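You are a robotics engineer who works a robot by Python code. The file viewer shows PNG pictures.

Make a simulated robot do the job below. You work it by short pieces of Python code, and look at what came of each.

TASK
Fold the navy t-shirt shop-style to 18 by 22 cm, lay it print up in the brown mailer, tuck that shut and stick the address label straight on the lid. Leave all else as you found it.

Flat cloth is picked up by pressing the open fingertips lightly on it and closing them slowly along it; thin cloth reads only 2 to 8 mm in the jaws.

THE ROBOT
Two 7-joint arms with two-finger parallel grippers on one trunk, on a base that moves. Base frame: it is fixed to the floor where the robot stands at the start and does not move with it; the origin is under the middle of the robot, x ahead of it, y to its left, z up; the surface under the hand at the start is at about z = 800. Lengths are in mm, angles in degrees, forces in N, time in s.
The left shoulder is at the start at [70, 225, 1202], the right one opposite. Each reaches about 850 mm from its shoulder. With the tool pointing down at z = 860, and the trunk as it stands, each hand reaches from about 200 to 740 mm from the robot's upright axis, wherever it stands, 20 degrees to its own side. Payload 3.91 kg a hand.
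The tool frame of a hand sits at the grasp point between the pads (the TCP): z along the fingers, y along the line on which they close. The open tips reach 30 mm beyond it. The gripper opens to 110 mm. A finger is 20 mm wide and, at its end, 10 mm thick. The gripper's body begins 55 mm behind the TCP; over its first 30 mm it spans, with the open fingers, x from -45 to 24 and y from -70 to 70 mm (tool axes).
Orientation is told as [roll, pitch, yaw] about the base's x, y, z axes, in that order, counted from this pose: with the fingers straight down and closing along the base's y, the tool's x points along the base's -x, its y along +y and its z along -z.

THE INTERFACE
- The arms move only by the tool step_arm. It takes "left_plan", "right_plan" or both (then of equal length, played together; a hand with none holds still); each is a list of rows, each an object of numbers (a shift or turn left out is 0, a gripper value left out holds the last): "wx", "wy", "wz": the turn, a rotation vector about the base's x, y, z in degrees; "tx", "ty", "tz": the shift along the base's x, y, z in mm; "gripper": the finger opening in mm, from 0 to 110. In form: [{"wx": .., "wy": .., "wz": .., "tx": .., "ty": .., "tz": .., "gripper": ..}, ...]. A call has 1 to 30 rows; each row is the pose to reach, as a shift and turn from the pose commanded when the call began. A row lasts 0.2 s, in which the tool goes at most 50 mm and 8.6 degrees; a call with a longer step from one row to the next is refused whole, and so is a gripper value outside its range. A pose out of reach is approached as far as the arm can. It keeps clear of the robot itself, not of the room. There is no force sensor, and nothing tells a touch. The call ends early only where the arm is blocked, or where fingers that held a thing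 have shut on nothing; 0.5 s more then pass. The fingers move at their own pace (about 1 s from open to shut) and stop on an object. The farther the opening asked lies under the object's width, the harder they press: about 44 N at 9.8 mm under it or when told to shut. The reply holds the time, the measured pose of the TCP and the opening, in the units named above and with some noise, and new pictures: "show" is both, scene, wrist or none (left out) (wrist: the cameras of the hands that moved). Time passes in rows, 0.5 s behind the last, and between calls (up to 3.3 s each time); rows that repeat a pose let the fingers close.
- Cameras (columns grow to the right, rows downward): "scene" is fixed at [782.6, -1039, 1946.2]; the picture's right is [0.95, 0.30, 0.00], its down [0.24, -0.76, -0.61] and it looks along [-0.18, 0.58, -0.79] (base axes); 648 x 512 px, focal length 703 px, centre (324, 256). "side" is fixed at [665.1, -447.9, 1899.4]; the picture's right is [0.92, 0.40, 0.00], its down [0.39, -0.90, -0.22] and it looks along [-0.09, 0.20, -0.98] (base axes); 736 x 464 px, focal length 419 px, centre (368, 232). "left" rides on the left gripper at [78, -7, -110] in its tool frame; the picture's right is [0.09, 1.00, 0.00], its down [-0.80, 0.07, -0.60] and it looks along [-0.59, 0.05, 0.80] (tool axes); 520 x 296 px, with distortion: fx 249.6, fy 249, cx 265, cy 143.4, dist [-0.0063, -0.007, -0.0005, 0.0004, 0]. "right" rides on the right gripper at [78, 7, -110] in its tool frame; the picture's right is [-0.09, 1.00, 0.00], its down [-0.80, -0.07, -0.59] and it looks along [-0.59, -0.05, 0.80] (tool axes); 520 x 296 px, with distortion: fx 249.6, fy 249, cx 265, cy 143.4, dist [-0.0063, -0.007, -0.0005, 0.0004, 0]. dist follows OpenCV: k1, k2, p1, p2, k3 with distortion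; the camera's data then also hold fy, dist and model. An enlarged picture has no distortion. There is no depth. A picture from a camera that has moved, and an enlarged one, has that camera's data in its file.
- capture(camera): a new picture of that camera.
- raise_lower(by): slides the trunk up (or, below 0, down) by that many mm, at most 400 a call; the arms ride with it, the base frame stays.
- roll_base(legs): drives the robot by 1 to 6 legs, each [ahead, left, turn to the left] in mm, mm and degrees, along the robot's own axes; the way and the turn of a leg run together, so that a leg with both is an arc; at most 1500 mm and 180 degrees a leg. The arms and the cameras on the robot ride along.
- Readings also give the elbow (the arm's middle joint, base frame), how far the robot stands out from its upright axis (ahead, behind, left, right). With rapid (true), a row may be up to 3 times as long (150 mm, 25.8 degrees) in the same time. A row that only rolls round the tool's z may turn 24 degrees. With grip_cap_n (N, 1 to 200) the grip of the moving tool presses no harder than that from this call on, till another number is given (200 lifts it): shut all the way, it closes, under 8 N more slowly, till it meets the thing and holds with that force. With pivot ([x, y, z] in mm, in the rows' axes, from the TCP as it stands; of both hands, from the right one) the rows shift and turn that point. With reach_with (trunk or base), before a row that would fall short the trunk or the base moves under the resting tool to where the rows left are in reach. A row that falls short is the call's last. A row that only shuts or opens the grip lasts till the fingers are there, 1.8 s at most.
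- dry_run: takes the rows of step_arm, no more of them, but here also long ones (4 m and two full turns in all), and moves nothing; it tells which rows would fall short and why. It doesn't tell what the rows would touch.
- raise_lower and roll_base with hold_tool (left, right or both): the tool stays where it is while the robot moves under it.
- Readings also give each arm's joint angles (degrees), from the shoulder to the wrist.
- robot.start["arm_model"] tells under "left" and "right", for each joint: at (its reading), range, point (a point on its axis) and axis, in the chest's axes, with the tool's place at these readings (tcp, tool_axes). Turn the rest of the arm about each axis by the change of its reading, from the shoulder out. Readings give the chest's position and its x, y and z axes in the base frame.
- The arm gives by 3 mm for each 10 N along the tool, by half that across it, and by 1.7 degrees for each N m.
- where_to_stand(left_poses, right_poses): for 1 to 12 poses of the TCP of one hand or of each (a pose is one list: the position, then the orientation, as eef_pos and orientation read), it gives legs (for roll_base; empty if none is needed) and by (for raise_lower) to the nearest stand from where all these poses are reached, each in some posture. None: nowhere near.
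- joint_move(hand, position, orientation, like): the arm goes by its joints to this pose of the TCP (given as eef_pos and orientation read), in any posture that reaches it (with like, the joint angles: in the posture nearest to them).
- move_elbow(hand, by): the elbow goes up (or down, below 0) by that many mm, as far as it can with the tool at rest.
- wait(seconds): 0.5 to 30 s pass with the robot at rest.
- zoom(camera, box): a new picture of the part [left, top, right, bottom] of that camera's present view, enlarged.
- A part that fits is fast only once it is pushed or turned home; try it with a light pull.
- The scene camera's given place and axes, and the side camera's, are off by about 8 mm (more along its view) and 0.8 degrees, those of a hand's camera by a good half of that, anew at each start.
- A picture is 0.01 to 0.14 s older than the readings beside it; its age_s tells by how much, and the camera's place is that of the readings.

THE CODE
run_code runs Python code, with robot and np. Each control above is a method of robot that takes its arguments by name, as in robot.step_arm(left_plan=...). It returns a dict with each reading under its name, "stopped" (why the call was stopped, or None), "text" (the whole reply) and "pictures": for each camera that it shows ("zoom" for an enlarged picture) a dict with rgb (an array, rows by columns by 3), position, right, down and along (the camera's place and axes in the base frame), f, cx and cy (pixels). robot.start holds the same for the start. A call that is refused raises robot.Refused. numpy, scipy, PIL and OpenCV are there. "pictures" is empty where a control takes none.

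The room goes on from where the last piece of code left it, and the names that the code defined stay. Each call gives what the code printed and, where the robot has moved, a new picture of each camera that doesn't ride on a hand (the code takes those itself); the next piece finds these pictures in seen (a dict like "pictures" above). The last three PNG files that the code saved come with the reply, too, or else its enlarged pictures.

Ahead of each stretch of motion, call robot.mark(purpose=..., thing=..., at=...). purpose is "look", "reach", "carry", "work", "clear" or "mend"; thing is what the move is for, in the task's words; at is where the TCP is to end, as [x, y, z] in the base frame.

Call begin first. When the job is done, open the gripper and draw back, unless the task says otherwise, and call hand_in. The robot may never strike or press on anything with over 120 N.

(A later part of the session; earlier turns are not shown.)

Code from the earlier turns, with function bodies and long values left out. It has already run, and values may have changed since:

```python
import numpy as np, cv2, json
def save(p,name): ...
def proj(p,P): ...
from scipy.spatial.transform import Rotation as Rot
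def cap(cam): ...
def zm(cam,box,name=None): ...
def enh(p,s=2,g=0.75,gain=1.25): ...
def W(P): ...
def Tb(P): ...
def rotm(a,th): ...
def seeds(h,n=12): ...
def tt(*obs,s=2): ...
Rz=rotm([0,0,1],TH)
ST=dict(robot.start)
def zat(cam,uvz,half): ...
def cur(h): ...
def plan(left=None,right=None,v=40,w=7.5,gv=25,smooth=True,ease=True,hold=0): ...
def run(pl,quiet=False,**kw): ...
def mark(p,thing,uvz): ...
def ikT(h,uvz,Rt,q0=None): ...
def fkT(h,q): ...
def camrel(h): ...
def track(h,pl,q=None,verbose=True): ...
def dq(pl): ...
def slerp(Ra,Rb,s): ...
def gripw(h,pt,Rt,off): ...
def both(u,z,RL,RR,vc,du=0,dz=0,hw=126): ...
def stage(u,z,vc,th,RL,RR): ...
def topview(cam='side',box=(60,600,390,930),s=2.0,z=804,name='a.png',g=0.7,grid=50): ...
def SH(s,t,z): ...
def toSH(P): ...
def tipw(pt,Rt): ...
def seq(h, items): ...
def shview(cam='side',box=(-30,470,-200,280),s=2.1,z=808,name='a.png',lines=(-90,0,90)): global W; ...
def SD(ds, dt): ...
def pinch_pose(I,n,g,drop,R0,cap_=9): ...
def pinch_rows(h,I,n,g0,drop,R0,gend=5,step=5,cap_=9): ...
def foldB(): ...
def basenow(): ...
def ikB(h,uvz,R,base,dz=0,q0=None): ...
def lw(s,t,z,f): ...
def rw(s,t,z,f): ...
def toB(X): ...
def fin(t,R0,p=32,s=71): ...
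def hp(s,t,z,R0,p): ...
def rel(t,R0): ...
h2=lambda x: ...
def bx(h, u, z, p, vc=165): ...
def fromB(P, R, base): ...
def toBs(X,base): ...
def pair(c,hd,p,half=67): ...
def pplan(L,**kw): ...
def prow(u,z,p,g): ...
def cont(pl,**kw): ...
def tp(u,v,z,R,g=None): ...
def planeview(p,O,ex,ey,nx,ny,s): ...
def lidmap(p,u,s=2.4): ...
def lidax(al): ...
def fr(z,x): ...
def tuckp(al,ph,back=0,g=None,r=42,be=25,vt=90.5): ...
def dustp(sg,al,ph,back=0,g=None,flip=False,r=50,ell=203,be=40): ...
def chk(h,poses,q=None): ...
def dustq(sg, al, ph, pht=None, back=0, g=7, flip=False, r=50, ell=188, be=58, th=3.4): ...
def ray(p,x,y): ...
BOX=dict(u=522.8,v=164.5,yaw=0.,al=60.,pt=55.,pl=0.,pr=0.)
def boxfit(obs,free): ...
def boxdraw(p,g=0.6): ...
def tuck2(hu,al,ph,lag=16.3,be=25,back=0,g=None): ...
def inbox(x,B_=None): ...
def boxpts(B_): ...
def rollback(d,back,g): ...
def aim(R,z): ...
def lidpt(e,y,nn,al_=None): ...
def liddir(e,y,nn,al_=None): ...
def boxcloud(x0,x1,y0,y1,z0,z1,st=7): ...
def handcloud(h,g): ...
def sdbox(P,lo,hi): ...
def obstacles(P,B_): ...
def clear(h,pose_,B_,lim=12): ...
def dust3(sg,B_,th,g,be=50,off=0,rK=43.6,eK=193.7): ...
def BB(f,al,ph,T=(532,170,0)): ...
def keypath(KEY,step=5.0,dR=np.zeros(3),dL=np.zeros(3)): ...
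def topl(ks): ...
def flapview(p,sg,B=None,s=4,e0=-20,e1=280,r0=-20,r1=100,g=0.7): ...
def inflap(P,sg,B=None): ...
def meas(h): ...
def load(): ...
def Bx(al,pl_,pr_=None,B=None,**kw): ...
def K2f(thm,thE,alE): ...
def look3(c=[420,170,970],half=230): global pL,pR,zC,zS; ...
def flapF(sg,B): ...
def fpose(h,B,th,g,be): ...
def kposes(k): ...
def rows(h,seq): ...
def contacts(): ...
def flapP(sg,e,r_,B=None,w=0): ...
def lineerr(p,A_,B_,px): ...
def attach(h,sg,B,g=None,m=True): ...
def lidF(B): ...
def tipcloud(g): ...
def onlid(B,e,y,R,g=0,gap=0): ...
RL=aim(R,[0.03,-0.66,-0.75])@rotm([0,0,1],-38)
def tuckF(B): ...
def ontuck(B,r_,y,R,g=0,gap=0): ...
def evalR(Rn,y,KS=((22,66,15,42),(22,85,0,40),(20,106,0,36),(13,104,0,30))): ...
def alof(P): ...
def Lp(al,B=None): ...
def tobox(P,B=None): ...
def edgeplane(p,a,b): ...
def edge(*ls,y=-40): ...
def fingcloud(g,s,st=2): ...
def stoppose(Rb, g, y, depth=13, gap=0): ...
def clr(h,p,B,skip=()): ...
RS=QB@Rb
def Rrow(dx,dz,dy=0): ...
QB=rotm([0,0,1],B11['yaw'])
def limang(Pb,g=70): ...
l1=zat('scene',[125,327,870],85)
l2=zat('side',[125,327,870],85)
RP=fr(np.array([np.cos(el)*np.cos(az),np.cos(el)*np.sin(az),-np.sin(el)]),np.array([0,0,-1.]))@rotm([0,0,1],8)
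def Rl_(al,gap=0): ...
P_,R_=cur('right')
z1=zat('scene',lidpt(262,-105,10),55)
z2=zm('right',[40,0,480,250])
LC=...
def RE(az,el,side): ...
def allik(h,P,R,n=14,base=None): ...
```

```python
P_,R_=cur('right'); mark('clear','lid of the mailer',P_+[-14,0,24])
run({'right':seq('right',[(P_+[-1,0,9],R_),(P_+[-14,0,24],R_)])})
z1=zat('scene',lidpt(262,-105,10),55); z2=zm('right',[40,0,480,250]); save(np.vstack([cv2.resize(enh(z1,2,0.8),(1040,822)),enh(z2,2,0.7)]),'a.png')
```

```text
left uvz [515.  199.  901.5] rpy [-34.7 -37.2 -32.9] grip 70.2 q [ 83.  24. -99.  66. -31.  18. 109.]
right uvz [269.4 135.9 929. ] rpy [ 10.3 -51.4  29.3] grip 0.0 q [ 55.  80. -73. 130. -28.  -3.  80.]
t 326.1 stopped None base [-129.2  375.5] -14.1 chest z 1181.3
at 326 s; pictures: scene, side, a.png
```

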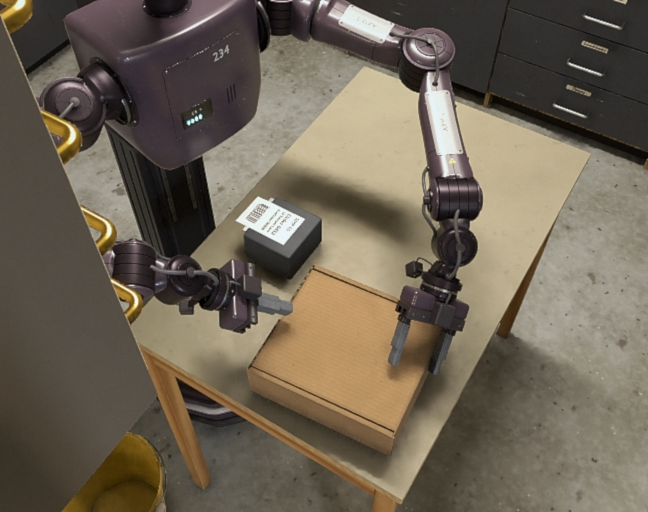

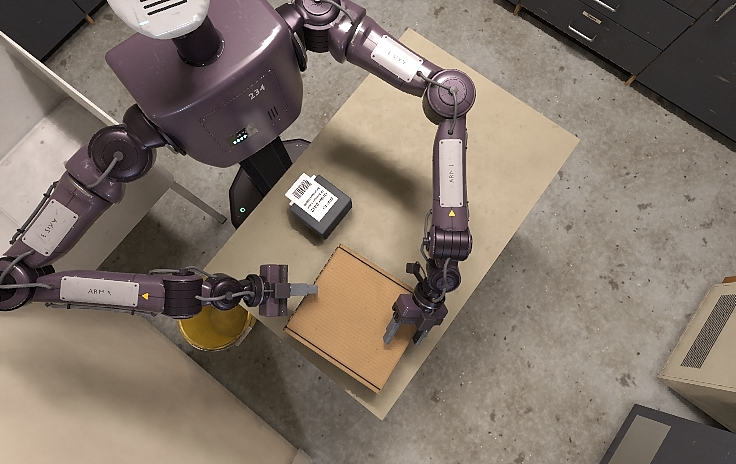

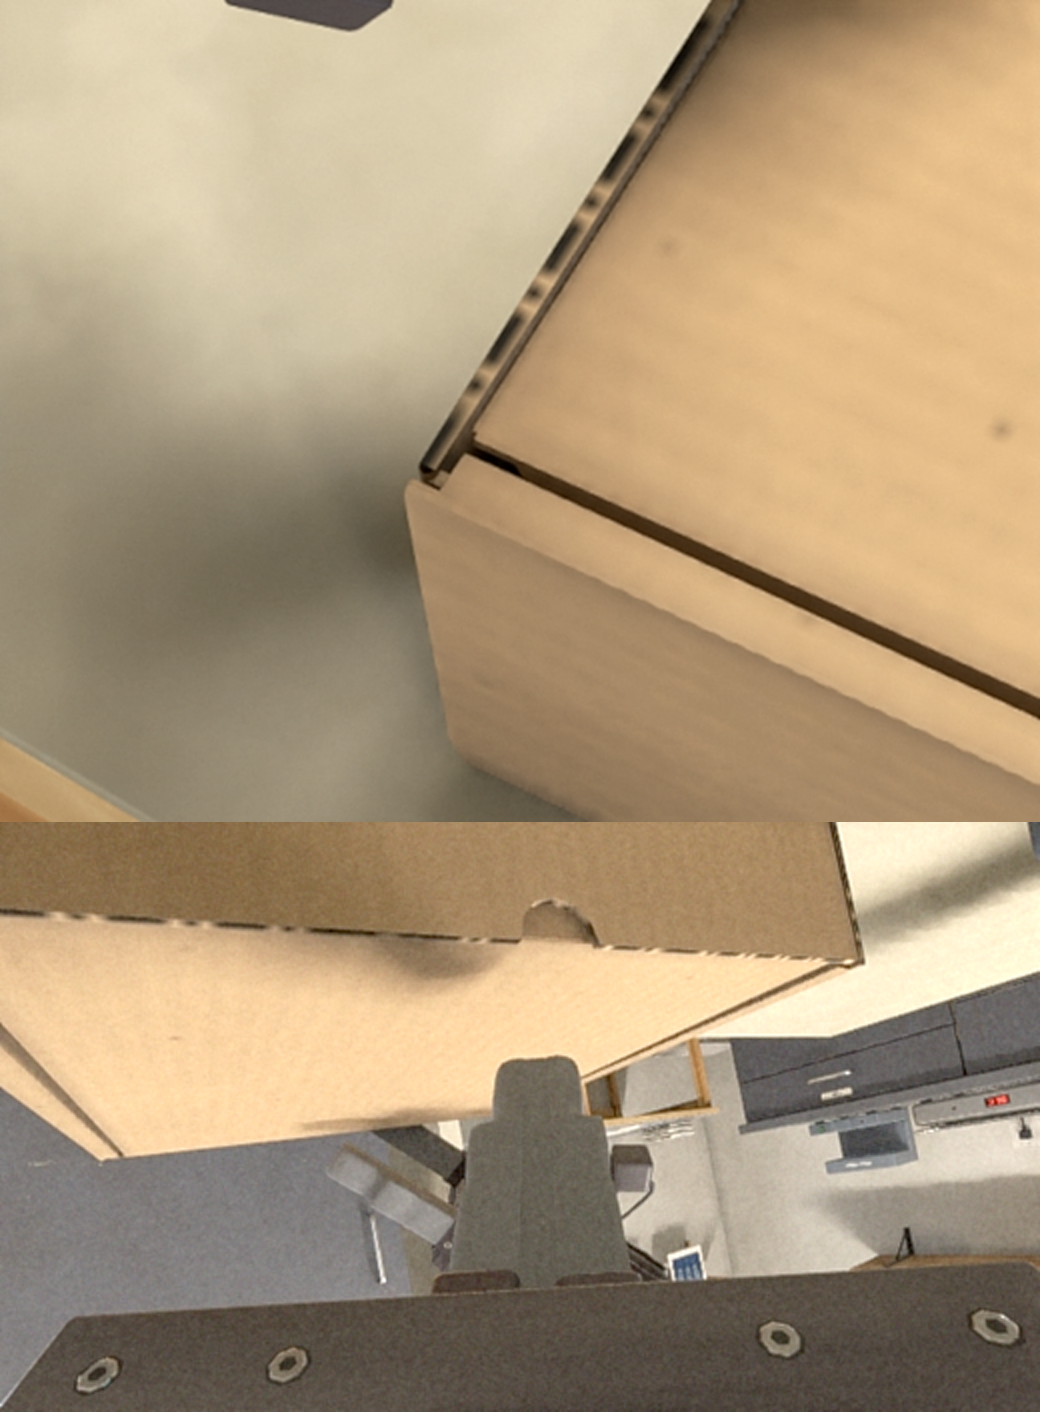

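```python
BOX.update(al=-1.2,pt=90,pl=90,pr=90); BC=dict(BOX)
AZ=18; RG=RE(AZ,3,1); print(RP.round(2).T,RG.round(2).T,np.degrees(Rot.from_matrix(RG@RP.T).magnitude()))
def obst2(P):
    return {'disp':np.minimum(sdbox(P,[100,265,801],[205,392,877]),sdbox(P,[91,277,872],[100,377,876])),'label':sdbox(P,[67,289,876],[181,365,877]),'table':sdbox(P,[0,0,770],[598,926,801.4]),
            'box':sdbox(tobox(P,BC),[-268.6,-124.3,-81],[1.7,124.3,-1.5])}
def clear2(h,p,lim=15):
    return ' '.join(f'{k}-{o}:{d.min():.0f}' for k,cl in handcloud(h,p[2]).items() for o,d in obst2(cl@p[1].T+p[0]).items() if d.min()<lim)
GT=np.array([84.5,327,876.5]); PRE=np.array([50,296,877.5])
Rm1=slerp(RP,RE(32,8,1),0.45); Rm2=slerp(RP,RE(28,3,1),0.88)
wr=[tp(215,150,915,Rm1,6),tp(130,185,897,Rm2,18),tp(68,245,882,RE(22,3,1),26),tp(*PRE,RG,26)]
Pl,_=cur('left'); SB=tp(470,285,935,RL,0)
wl=[(Pl+QB@[7,6,34],RS,70),(Pl+[-5,35,55],slerp(RS,RL,0.4),40),(SB[0]+[12,-12,3],slerp(RS,RL,0.85),10),SB]
pl=plan(left=wl,right=wr,v=40,w=7.5)
for (Pq,Rq,gq),(P_,R_,g) in zip(pl['left'],pl['right']): print(Tb(P_).round(),round(g),clear2('right',(Tb(P_),Rz.T@R_,g),20),'|',clear2('left',(Tb(Pq),Rz.T@Rq,gq),12))
print(dq(pl)); o=track('right',pl)
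print(clear2('right',tp(*GT,RG,26),20))
```

```text
[[-0.55 -0.3  -0.78]
 [-0.6   0.79  0.11]
 [ 0.59  0.53 -0.62]] [[-0.31  0.95  0.  ]
 [ 0.05  0.02  1.  ]
 [ 0.95  0.31 -0.05]] 97.9662459545173
[263. 133. 929.] 1  | fing-box:1
[251. 132. 929.] 2  | fing-box:4
[239. 131. 929.] 3  | fing-box:6
[226. 131. 928.] 4  | fing-box:8
[212. 131. 928.] 5  | fing-box:11
[199. 131. 927.] 6  | 
[184. 132. 925.] 7  | 
[169. 136. 922.] 10  | 
[153. 142. 916.] 12  | 
[136. 150. 911.] 14  | 
[121. 159. 905.] 16  | 
[107. 168. 901.] 18  | 
[ 80. 187. 894.] 21  | 
[ 54. 214. 887.] 24 body-table:19 | 
[ 35. 244. 882.] 26 body-table:18 | 
[ 23. 274. 879.] 26  | 
[ 22. 287. 879.] 26 fing-label:19 | 
17: every row is in reach
0 [ 54.  81. -73. 130. -26.  -2.  83.] 0 [-130. -159. 1148.]
2 [ 49.  88. -76. 133. -16.   3.  91.] 0 [-158. -157. 1164.]
5 [ 42.  95. -83. 136.   2.  10. 102.] 0 [-189. -151. 1190.]
7 [ 37.  98. -91. 138.  16.  14. 106.] 0 [-197. -149. 1197.]
9 [  30.   95. -101.  138.   32.   17.  108.] 0 [-191. -151. 1184.]
11 [  23.   88. -109.  137.   47.   20.  112.] 0 [-179. -152. 1150.]
14 [   5.   62. -118.  132.   74.   21.  101.] 0 [-171. -110. 1023.]
16 [  -1.   50. -118.  128.   79.   20.   93.] 0 [-178.  -68.  974.]
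fing-disp:9 fing-label:11 body-table:10
at 326 s; pictures: scene, side
```

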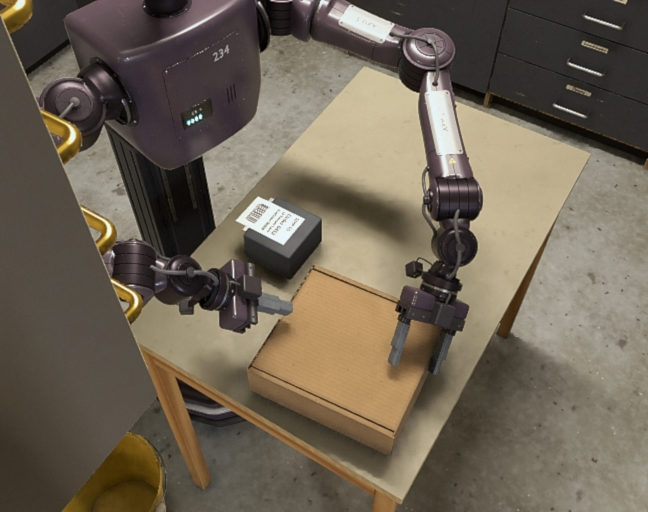

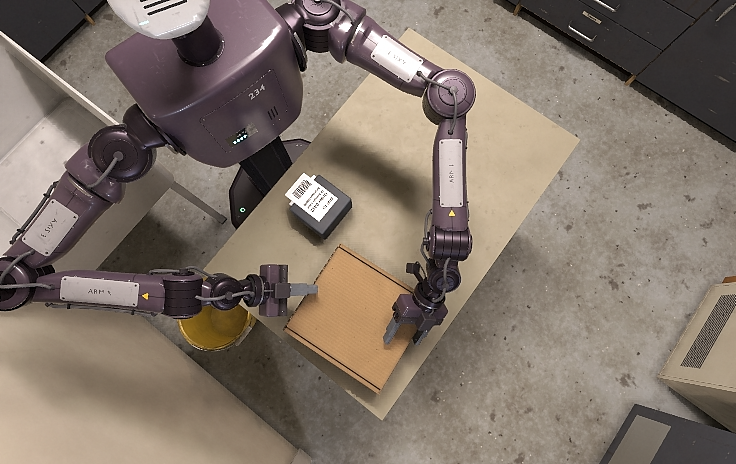

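```python
mark('reach','address label',tp(*PRE,RG)[0]); run(pl)
pR=cap('right'); l1=zat('scene',[90,320,870],100); l2=zat('side',[90,320,870],100)
im=np.ascontiguousarray(enh(pR,2,0.8)); C_=np.array([LC[k][0] for k in('nL','fL','fR','nR','nL')])
cv2.polylines(im,[(proj(pR,W(C_))*2+.5).astype(np.int32)],False,(255,0,0),1)
save(im,'a.png'); save(enh(l1,2,0.9),'b.png'); save(enh(l2,2,0.9),'c.png')
```

```text
left uvz [468.2 304.8 956.9] rpy [-10.2 -40.7 -72.8] grip 0.0 q [  99.   41. -108.   88.  -38.   24.   85.]
right uvz [ 22.  288.7 878.6] rpy [ 87.4  -0.5 -72.1] grip 26.0 q [ -12.   52. -105.  128.   71.   24.   91.]
t 330.6 stopped None base [-129.2  375.5] -14.1 chest z 1180.9
at 331 s; pictures: scene, side, a.png, b.png, c.png
```

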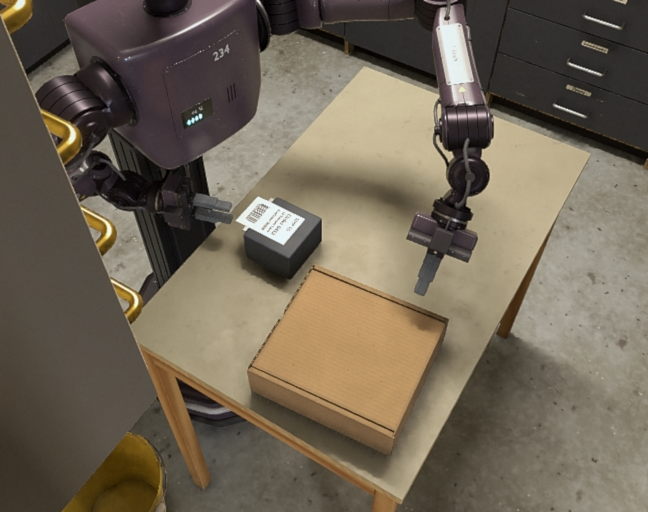

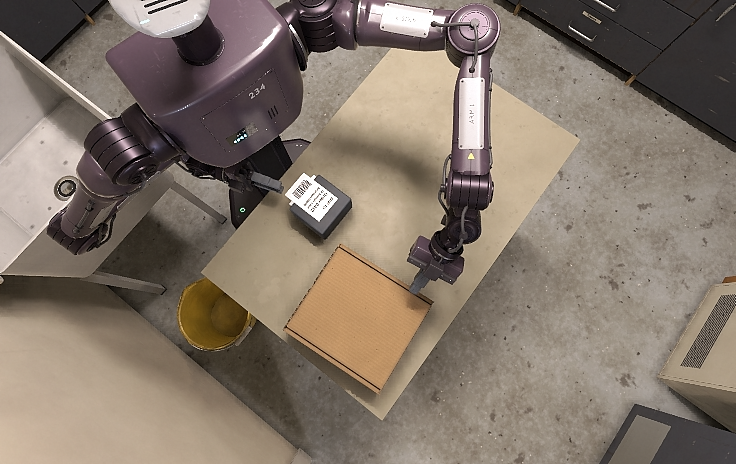

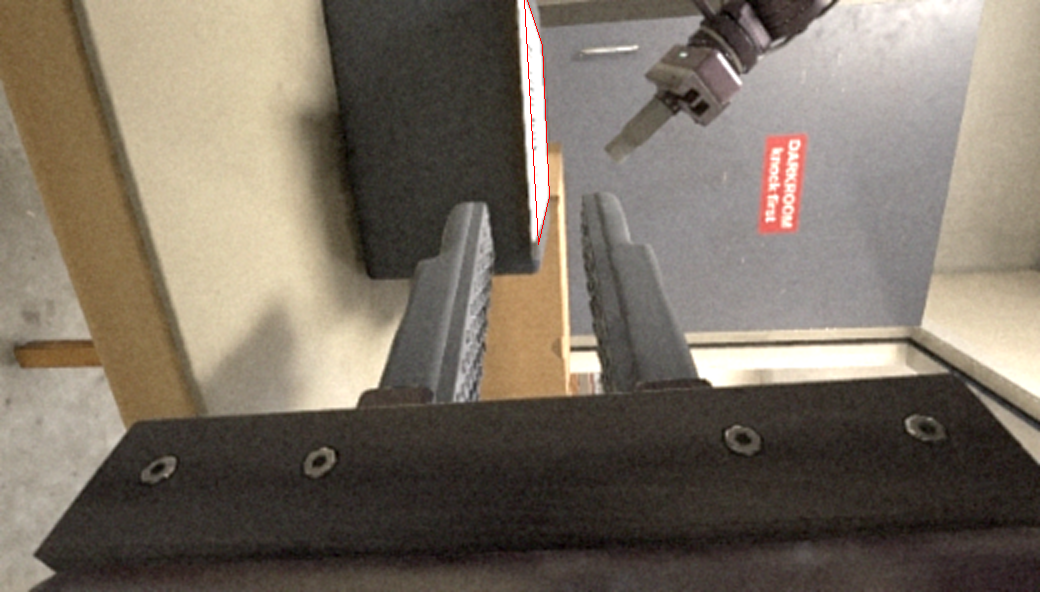

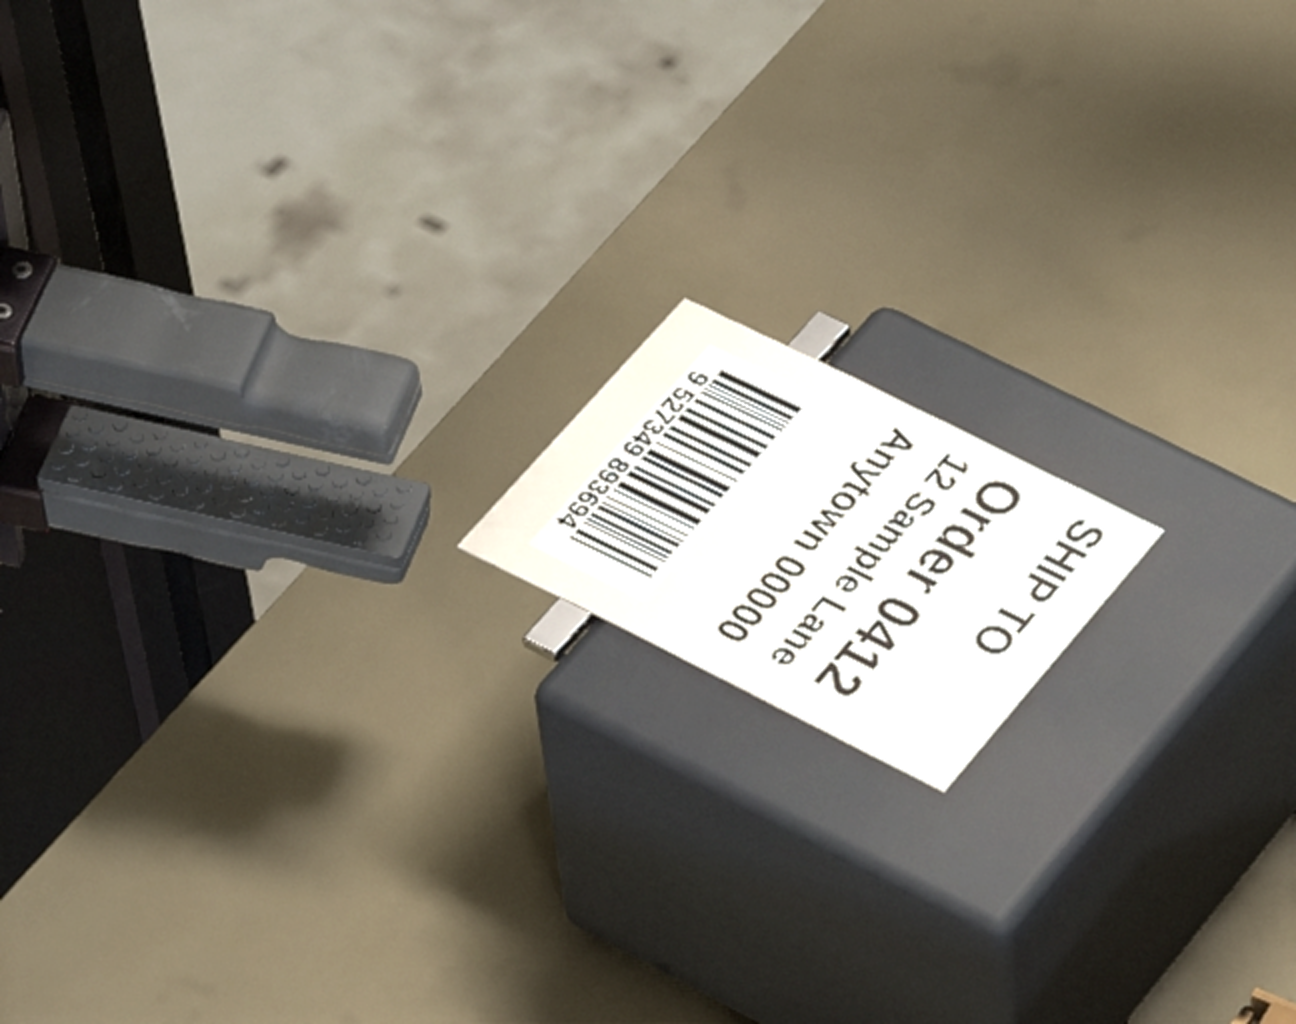

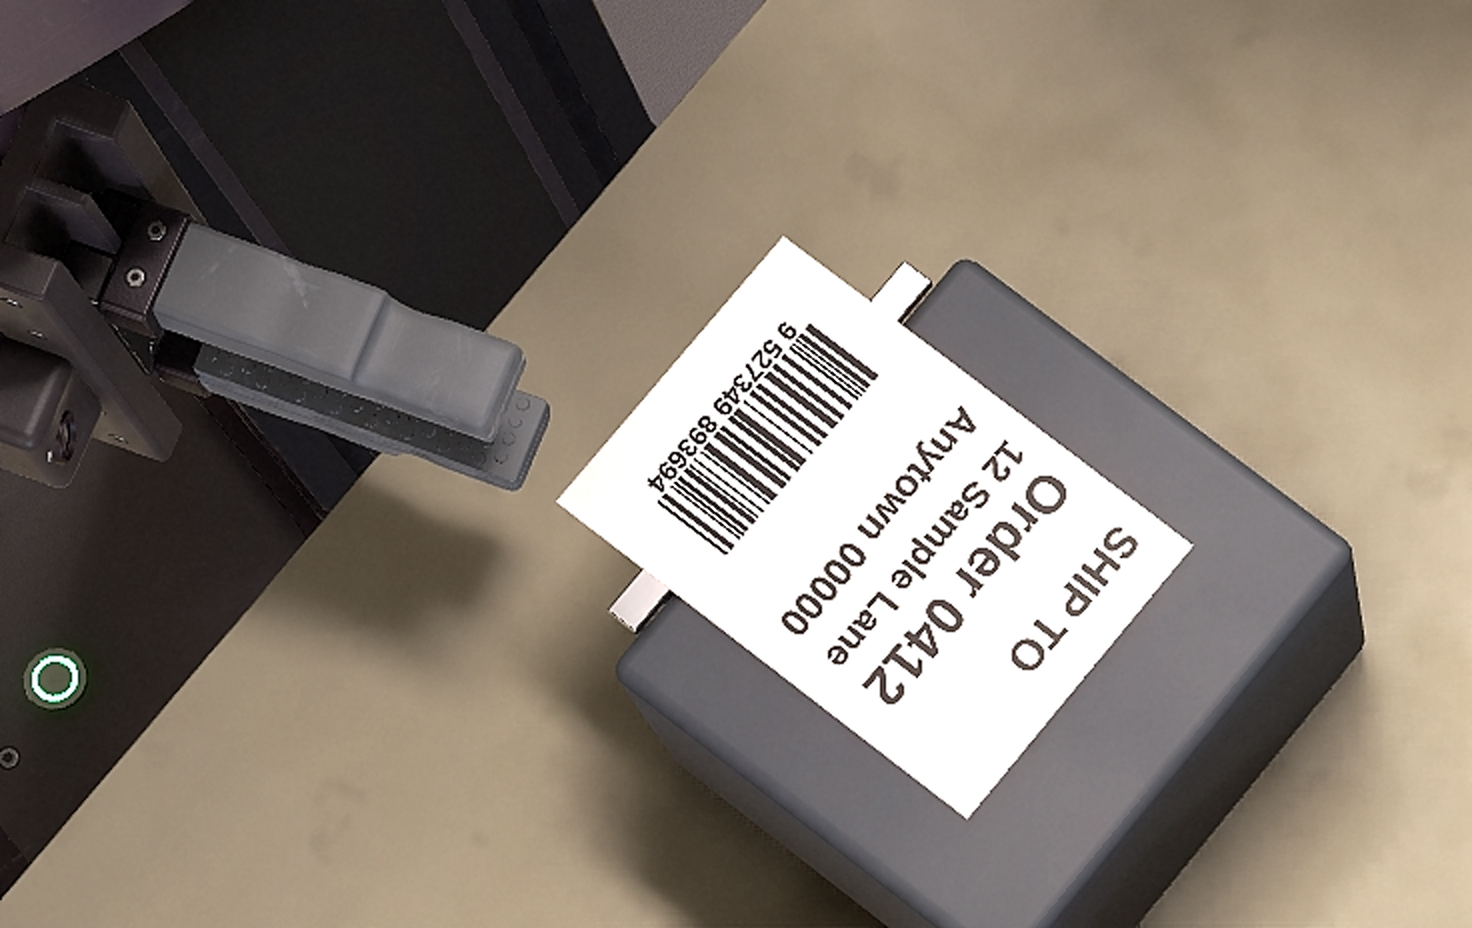

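```python
G=tp(84.5,325.5,876.8,RG,26)
pl=plan(right=[G],v=16); pl['right']=[(P_,R_,g) for (P_,R_,_),g in zip(pl['right'],[26,22,18,16,16,16,16])]
pl['right']+=[(W(G[0]),Rz@RG,0.0)]
print(dq(pl)); mark('reach','address label',G[0]); run(pl,grip_cap_n=20)
def lookL(c=[110,325,880],half=100):
    global pR,l1,l2
    pR=cap('right'); l1=zat('scene',c,half); l2=zat('side',c,half)
    save(enh(pR,2,0.8),'a.png'); save(enh(l1,2,0.9),'b.png'); save(enh(l2,2,0.9),'c.png')
lookL()
```

```text
6: every row is in reach
left uvz [468.1 304.6 957.1] rpy [-10.2 -40.7 -72.8] grip 0.0 q [  99.   41. -108.   88.  -38.   24.   85.]
right uvz [ 56.4 318.1 877.6] rpy [ 87.3  -0.1 -72.3] grip 0.2 q [ -10.   45. -102.  127.   68.   16.   88.]
t 332.9 stopped None base [-129.2  375.5] -14.1 chest z 1180.9
at 333 s; pictures: scene, side, a.png, b.png, c.png
```

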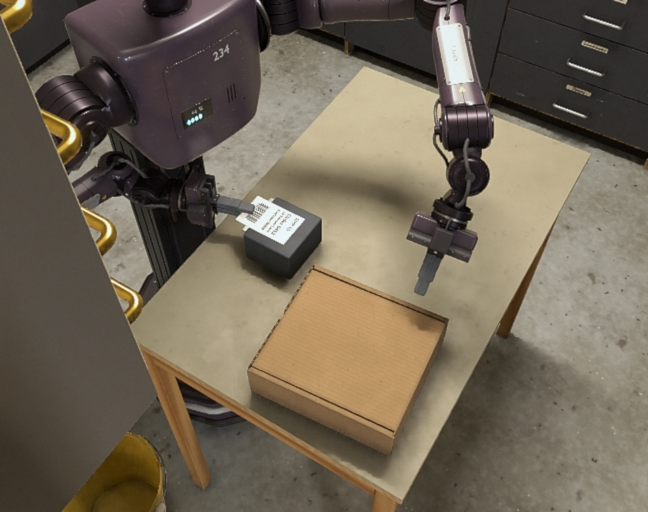

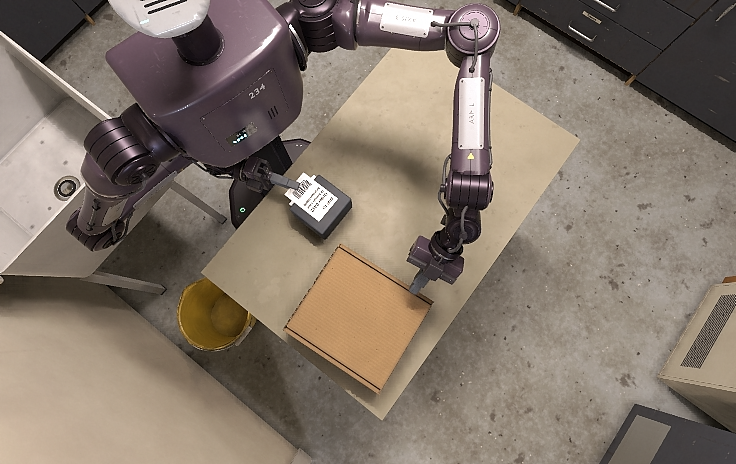

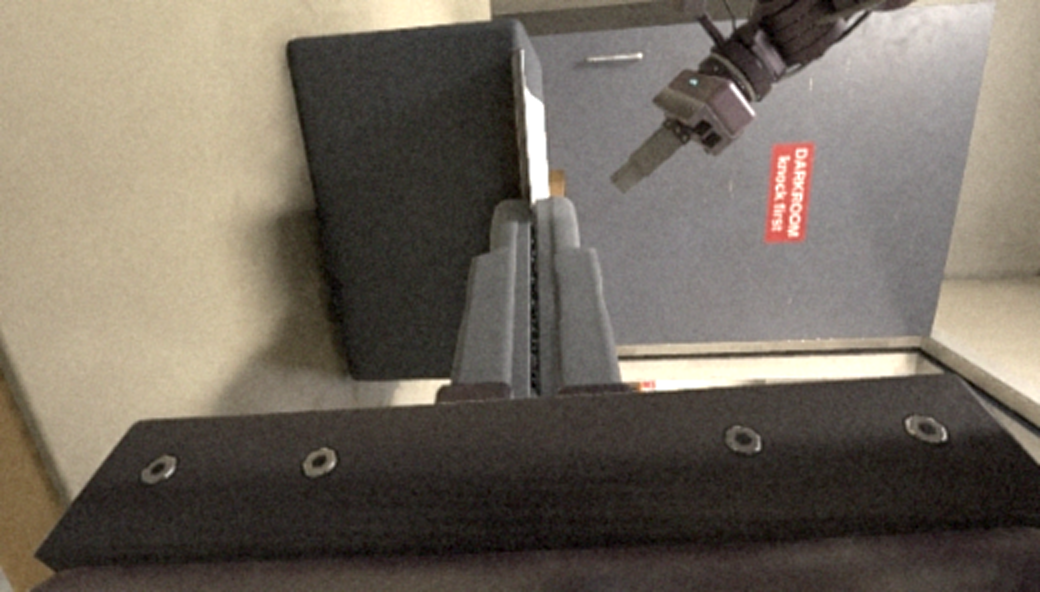

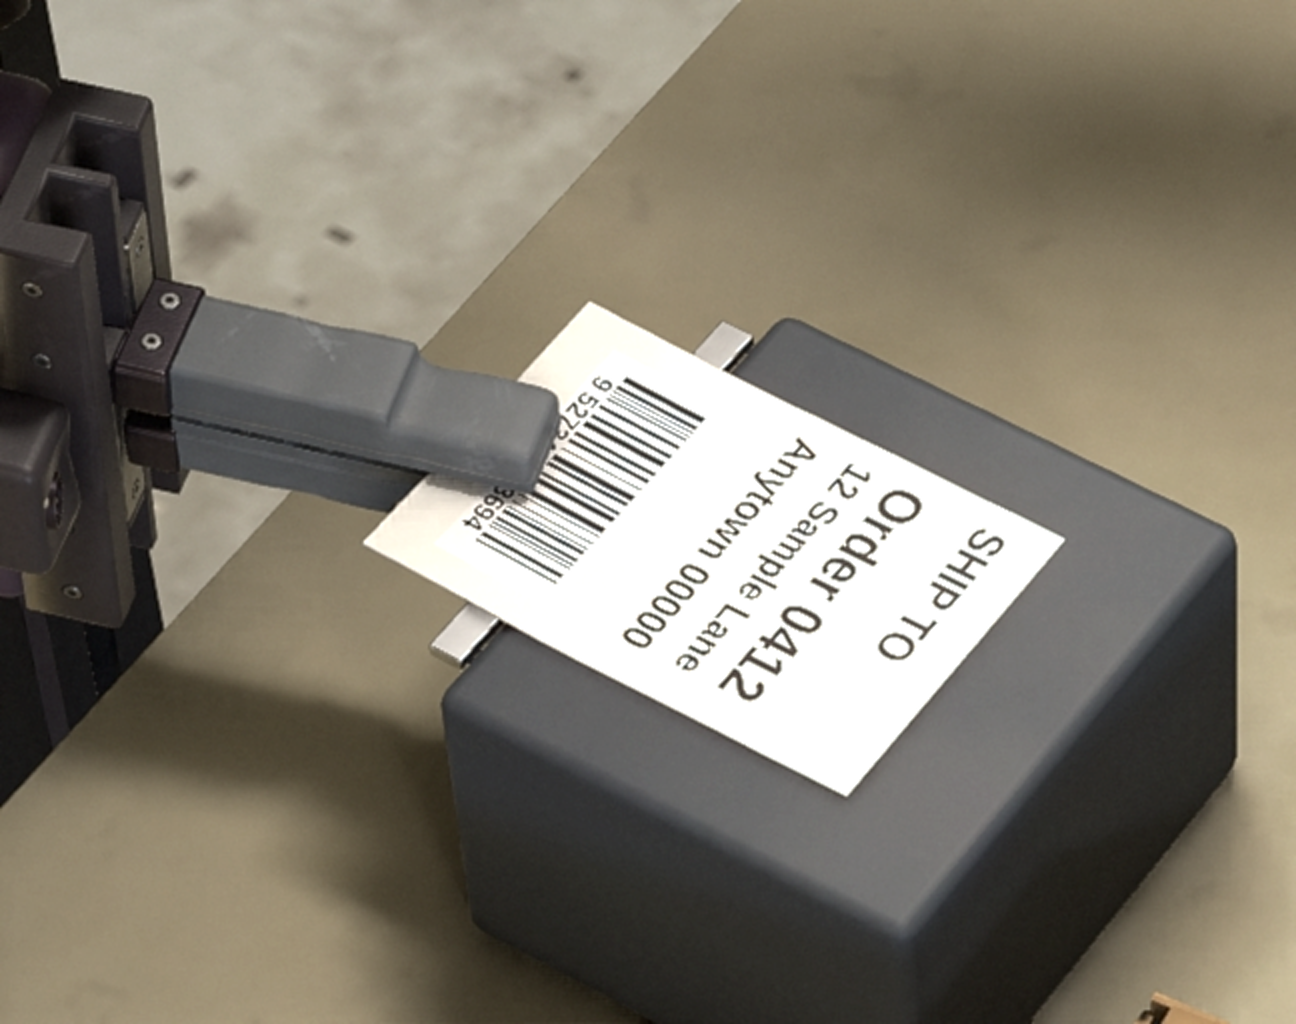

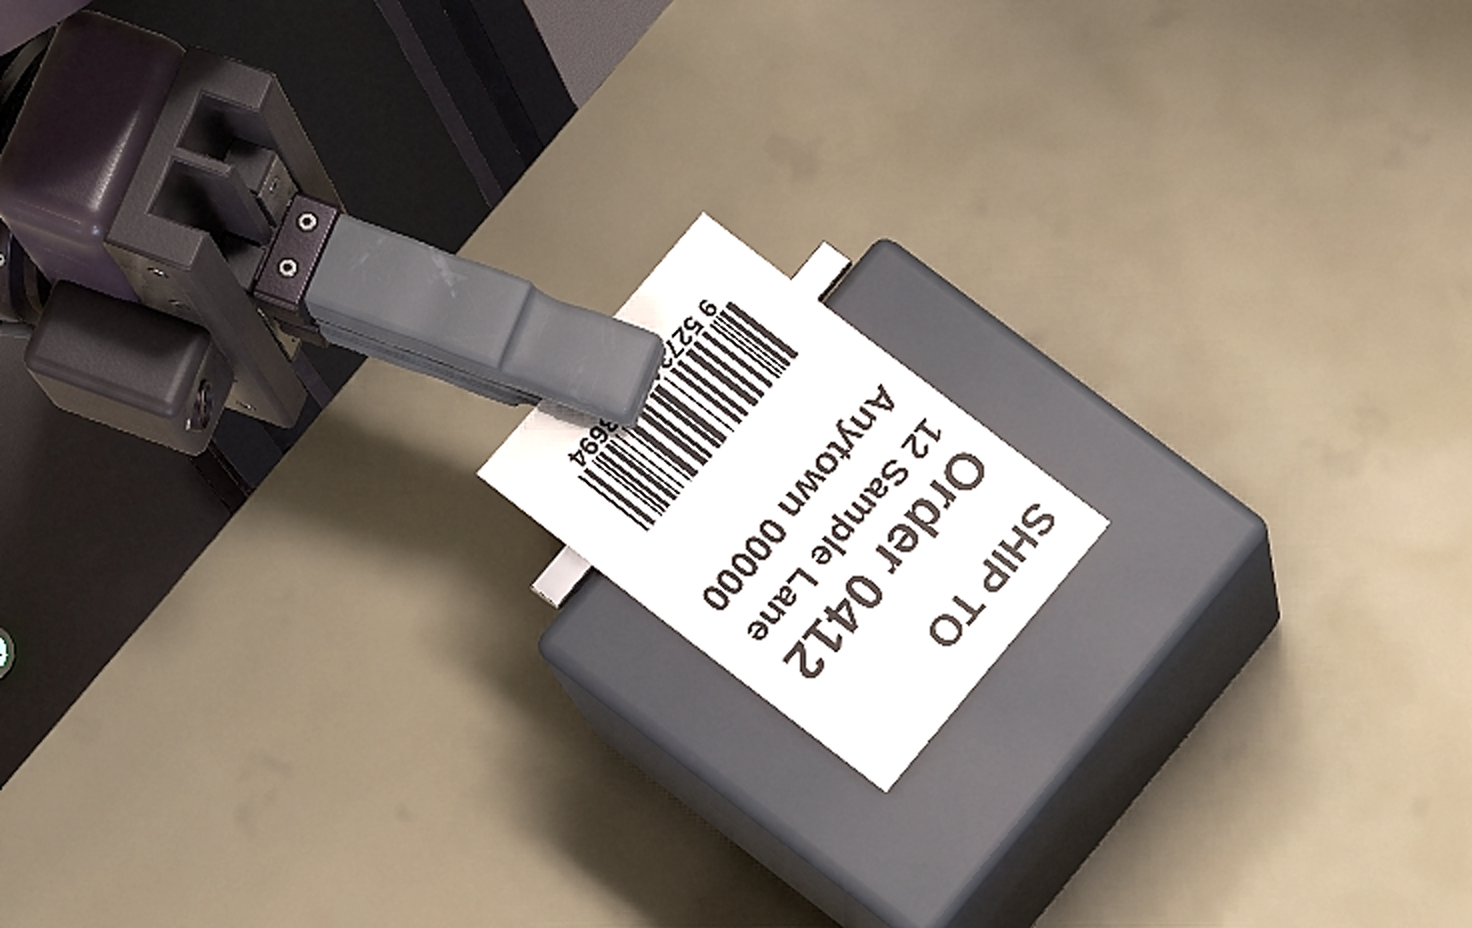

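```python
P0,R0=cur('right'); FE=np.array([181,326.4,876.4])
def piv(a,up=0): Q=rotm([0,1,0],a); return (FE+Q@(P0-FE)+[0,0,up],Q@R0,None)
pl={'right':seq('right',[piv(a,u_) for a,u_ in((1.5,0.5),(4,1.5),(7,4),(9,9))])}
print(dq(pl),piv(9,9)[0]); mark('work','address label',piv(9,9)[0]); run(pl); lookL()
print((meas('right')[0]-cur('right')[0]).round(1),np.degrees(Rot.from_matrix(meas('right')[1]@cur('right')[1].T).as_rotvec()).round(1))
```

```text
4: right(row 4: the arm would meet the robot's body; short by 12.0 mm and 3.0  [ 57.85 316.24 906.9 ]
!! right off by [ -1.    2.8 -12.8] 3.1
STOP t: 334.1
left_eef_pos: [732.3, -321.1, 957.1]
left_orientation: [-10.2, -40.7, -86.8]
left_grip_width: 0.0
left_joint angles: [99.0, 41.4, -107.9, 87.7, -38.3, 23.9, 84.6]
left_elbow: [633.0, 109.0, 1212.0]
right_eef_pos: [336.8, -207.1, 894.1]
right_orientation: [81.3, 1.5, -86.4]
right_grip_width: 0.0
right_joint angles: [-11.1, 46.1, -102.6, 133.9, 67.3, 9.9, 83.5]
right_elbow: [-9.0, -497.0, 964.0]
right hand out of reach, approached as far as the arm can: row 4 (row 4: the arm would meet the robot's body; short by 12.0 mm and 3.0 degrees)
right joints allow a turn about the tool's z of: [40.0, -230.0]
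trunk travel left (down, up): [-676.0, 264.0]
robot x, y, heading: [170.2, -106.9, -28.2]
stands out: [640.0, 260.0, 490.0, 500.0]
chest position: [174.1, -110.0, 1180.9]
chest axes: [[0.8829, -0.4695, -0.0025], [0.4695, 0.8829, -0.0002], [0.0023, -0.001, 1.0]]
left uvz [468.2 305.1 957.1] rpy [-10.2 -40.7 -72.7] grip 0.0 q [  99.   41. -108.   88.  -38.   24.   85.]
right uvz [ 56.9 319.1 894.1] rpy [ 81.3   1.5 -72.3] grip 0.0 q [ -11.   46. -103.  134.   67.   10.   84.]
t 334.1 stopped None base [-129.2  375.6] -14.1 chest z 1180.9
[0. 0. 0.] [0. 0. 0.]
at 334 s; pictures: scene, side, a.png, b.png, c.png
```

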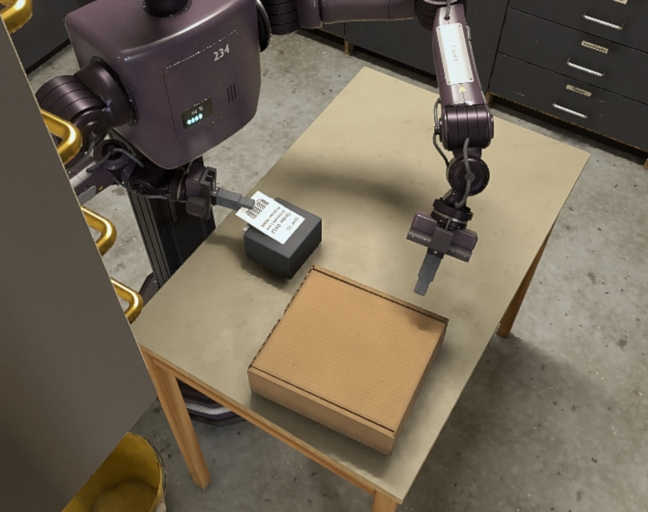

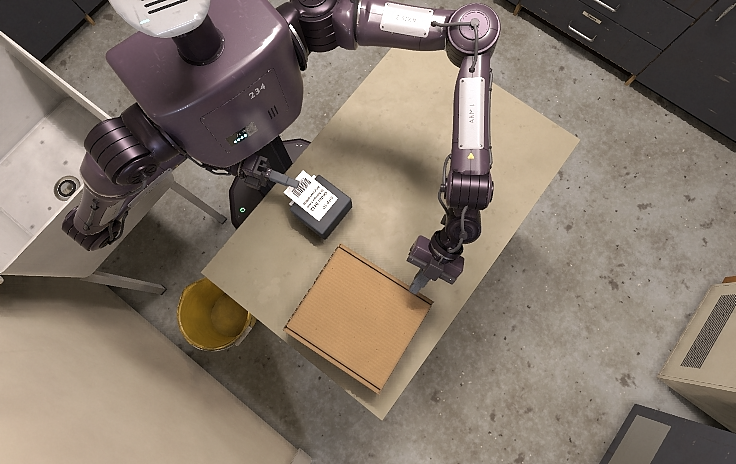

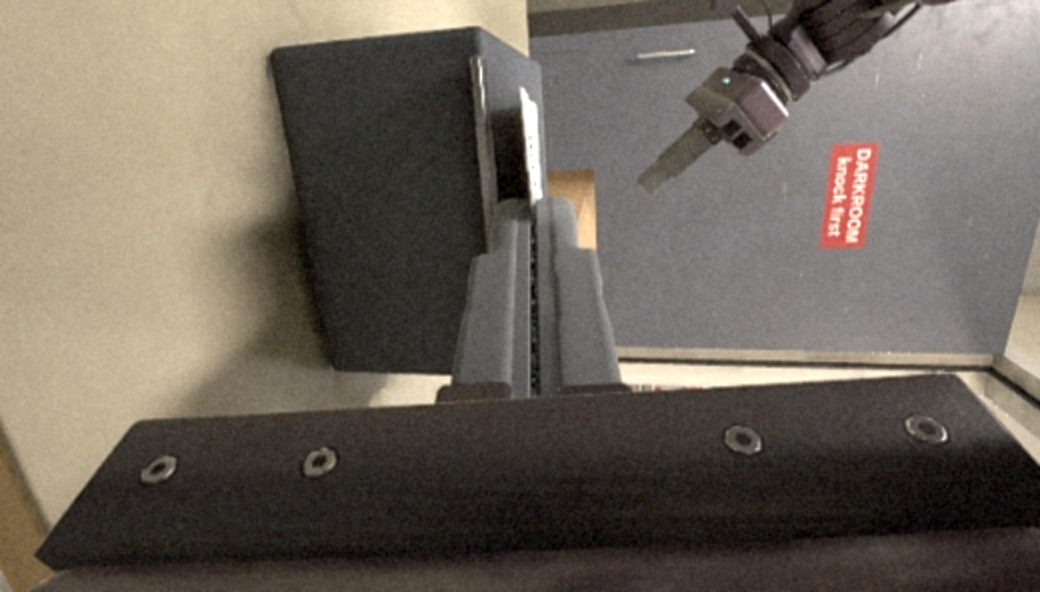

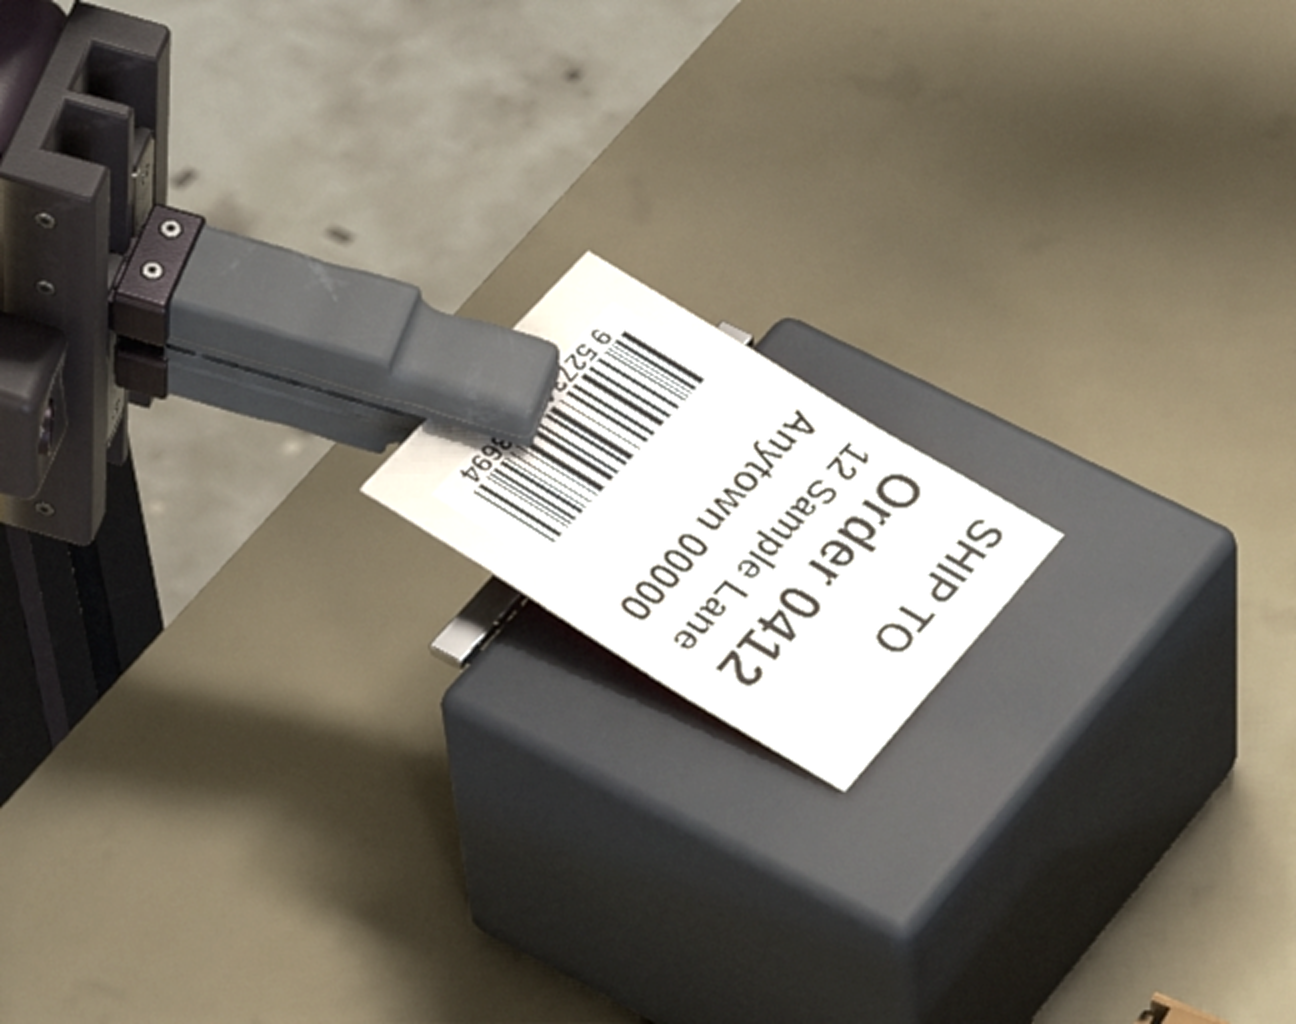

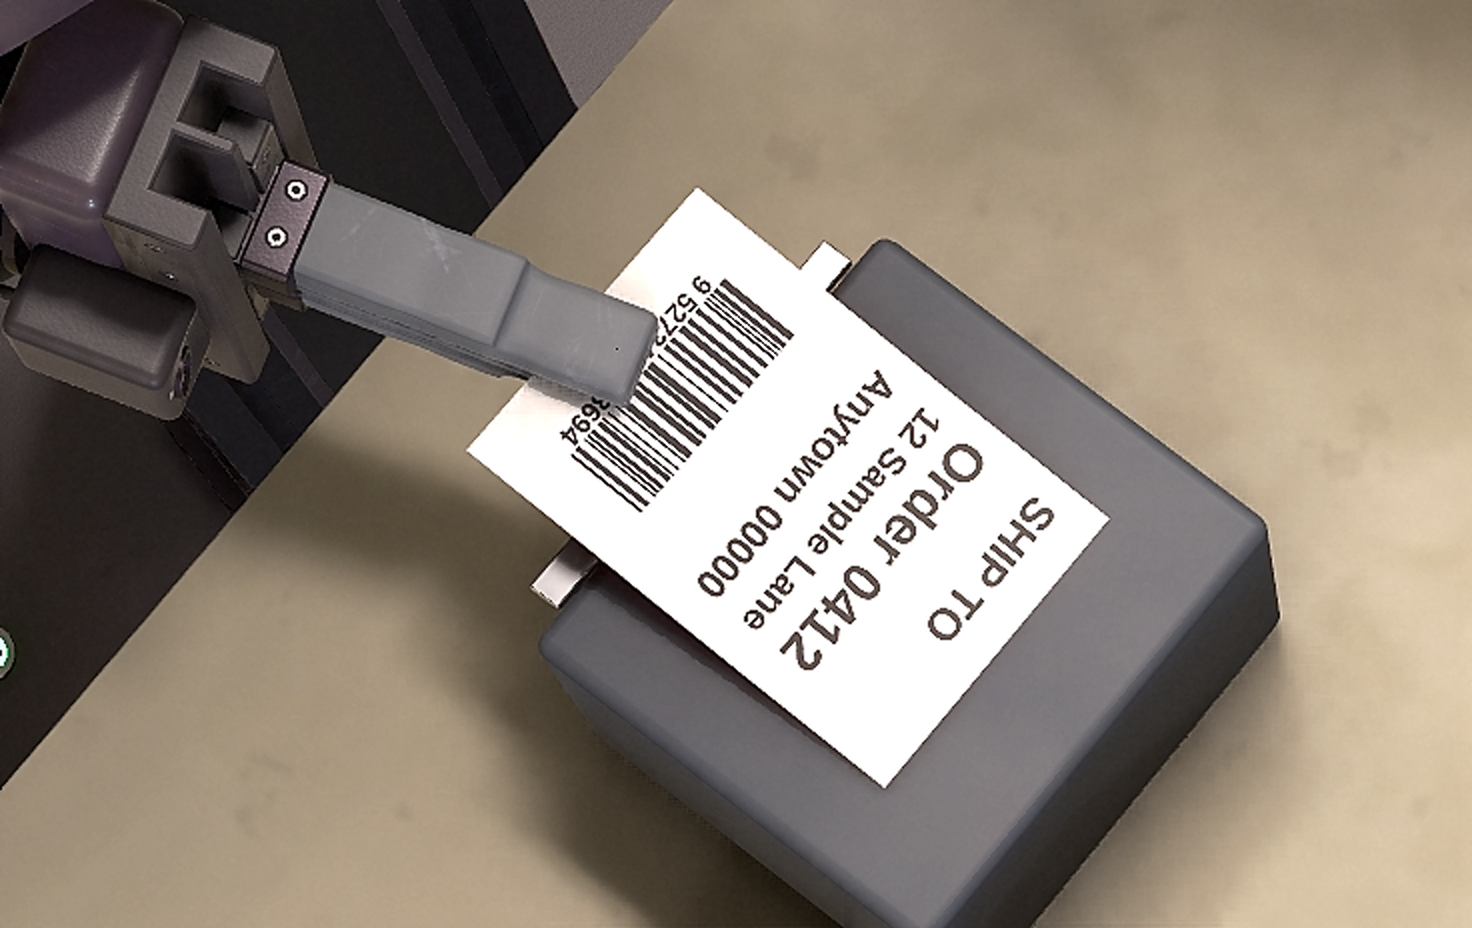

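```python
LC2={'nL':tt((l1,589,251),(l2,697,187)),'fL':tt((l1,1064,535),(l2,1110,519)),'fR':tt((l1,845,791),(l2,885,788)),'nR':tt((l1,360,489),(l2,467,450))}
print(LC2); P0,R0=meas('right'); LT=(np.array([LC2[k][0] for k in('nL','fL','fR','nR')])-P0)@R0; print(LT.round(1))
BOX.update(u=535.5,v=175,yaw=4.3)
zS=zat('side',[400,165,880],170); zC=zat('scene',[400,165,880],170); save(boxdraw(zS,0.8),'a.png'); save(boxdraw(zC,0.8),'b.png')
```

```text
{'nL': (array([ 68. , 366.3, 892.9]), [0.1, 0.1]), 'fL': (array([181. , 364.6, 877.3]), [0.1, 0.1]), 'fR': (array([180. , 288.7, 878. ]), [0.0, 0.0]), 'nR': (array([ 67.3, 290.5, 895.2]), [0.1, 0.1])}
[[ 41.5   1.5  25. ]
 [  5.1   3.2 133.1]
 [-66.8   2.2 109. ]
 [-30.4   2.1   0.9]]
at 334 s; pictures: a.png, b.png
```

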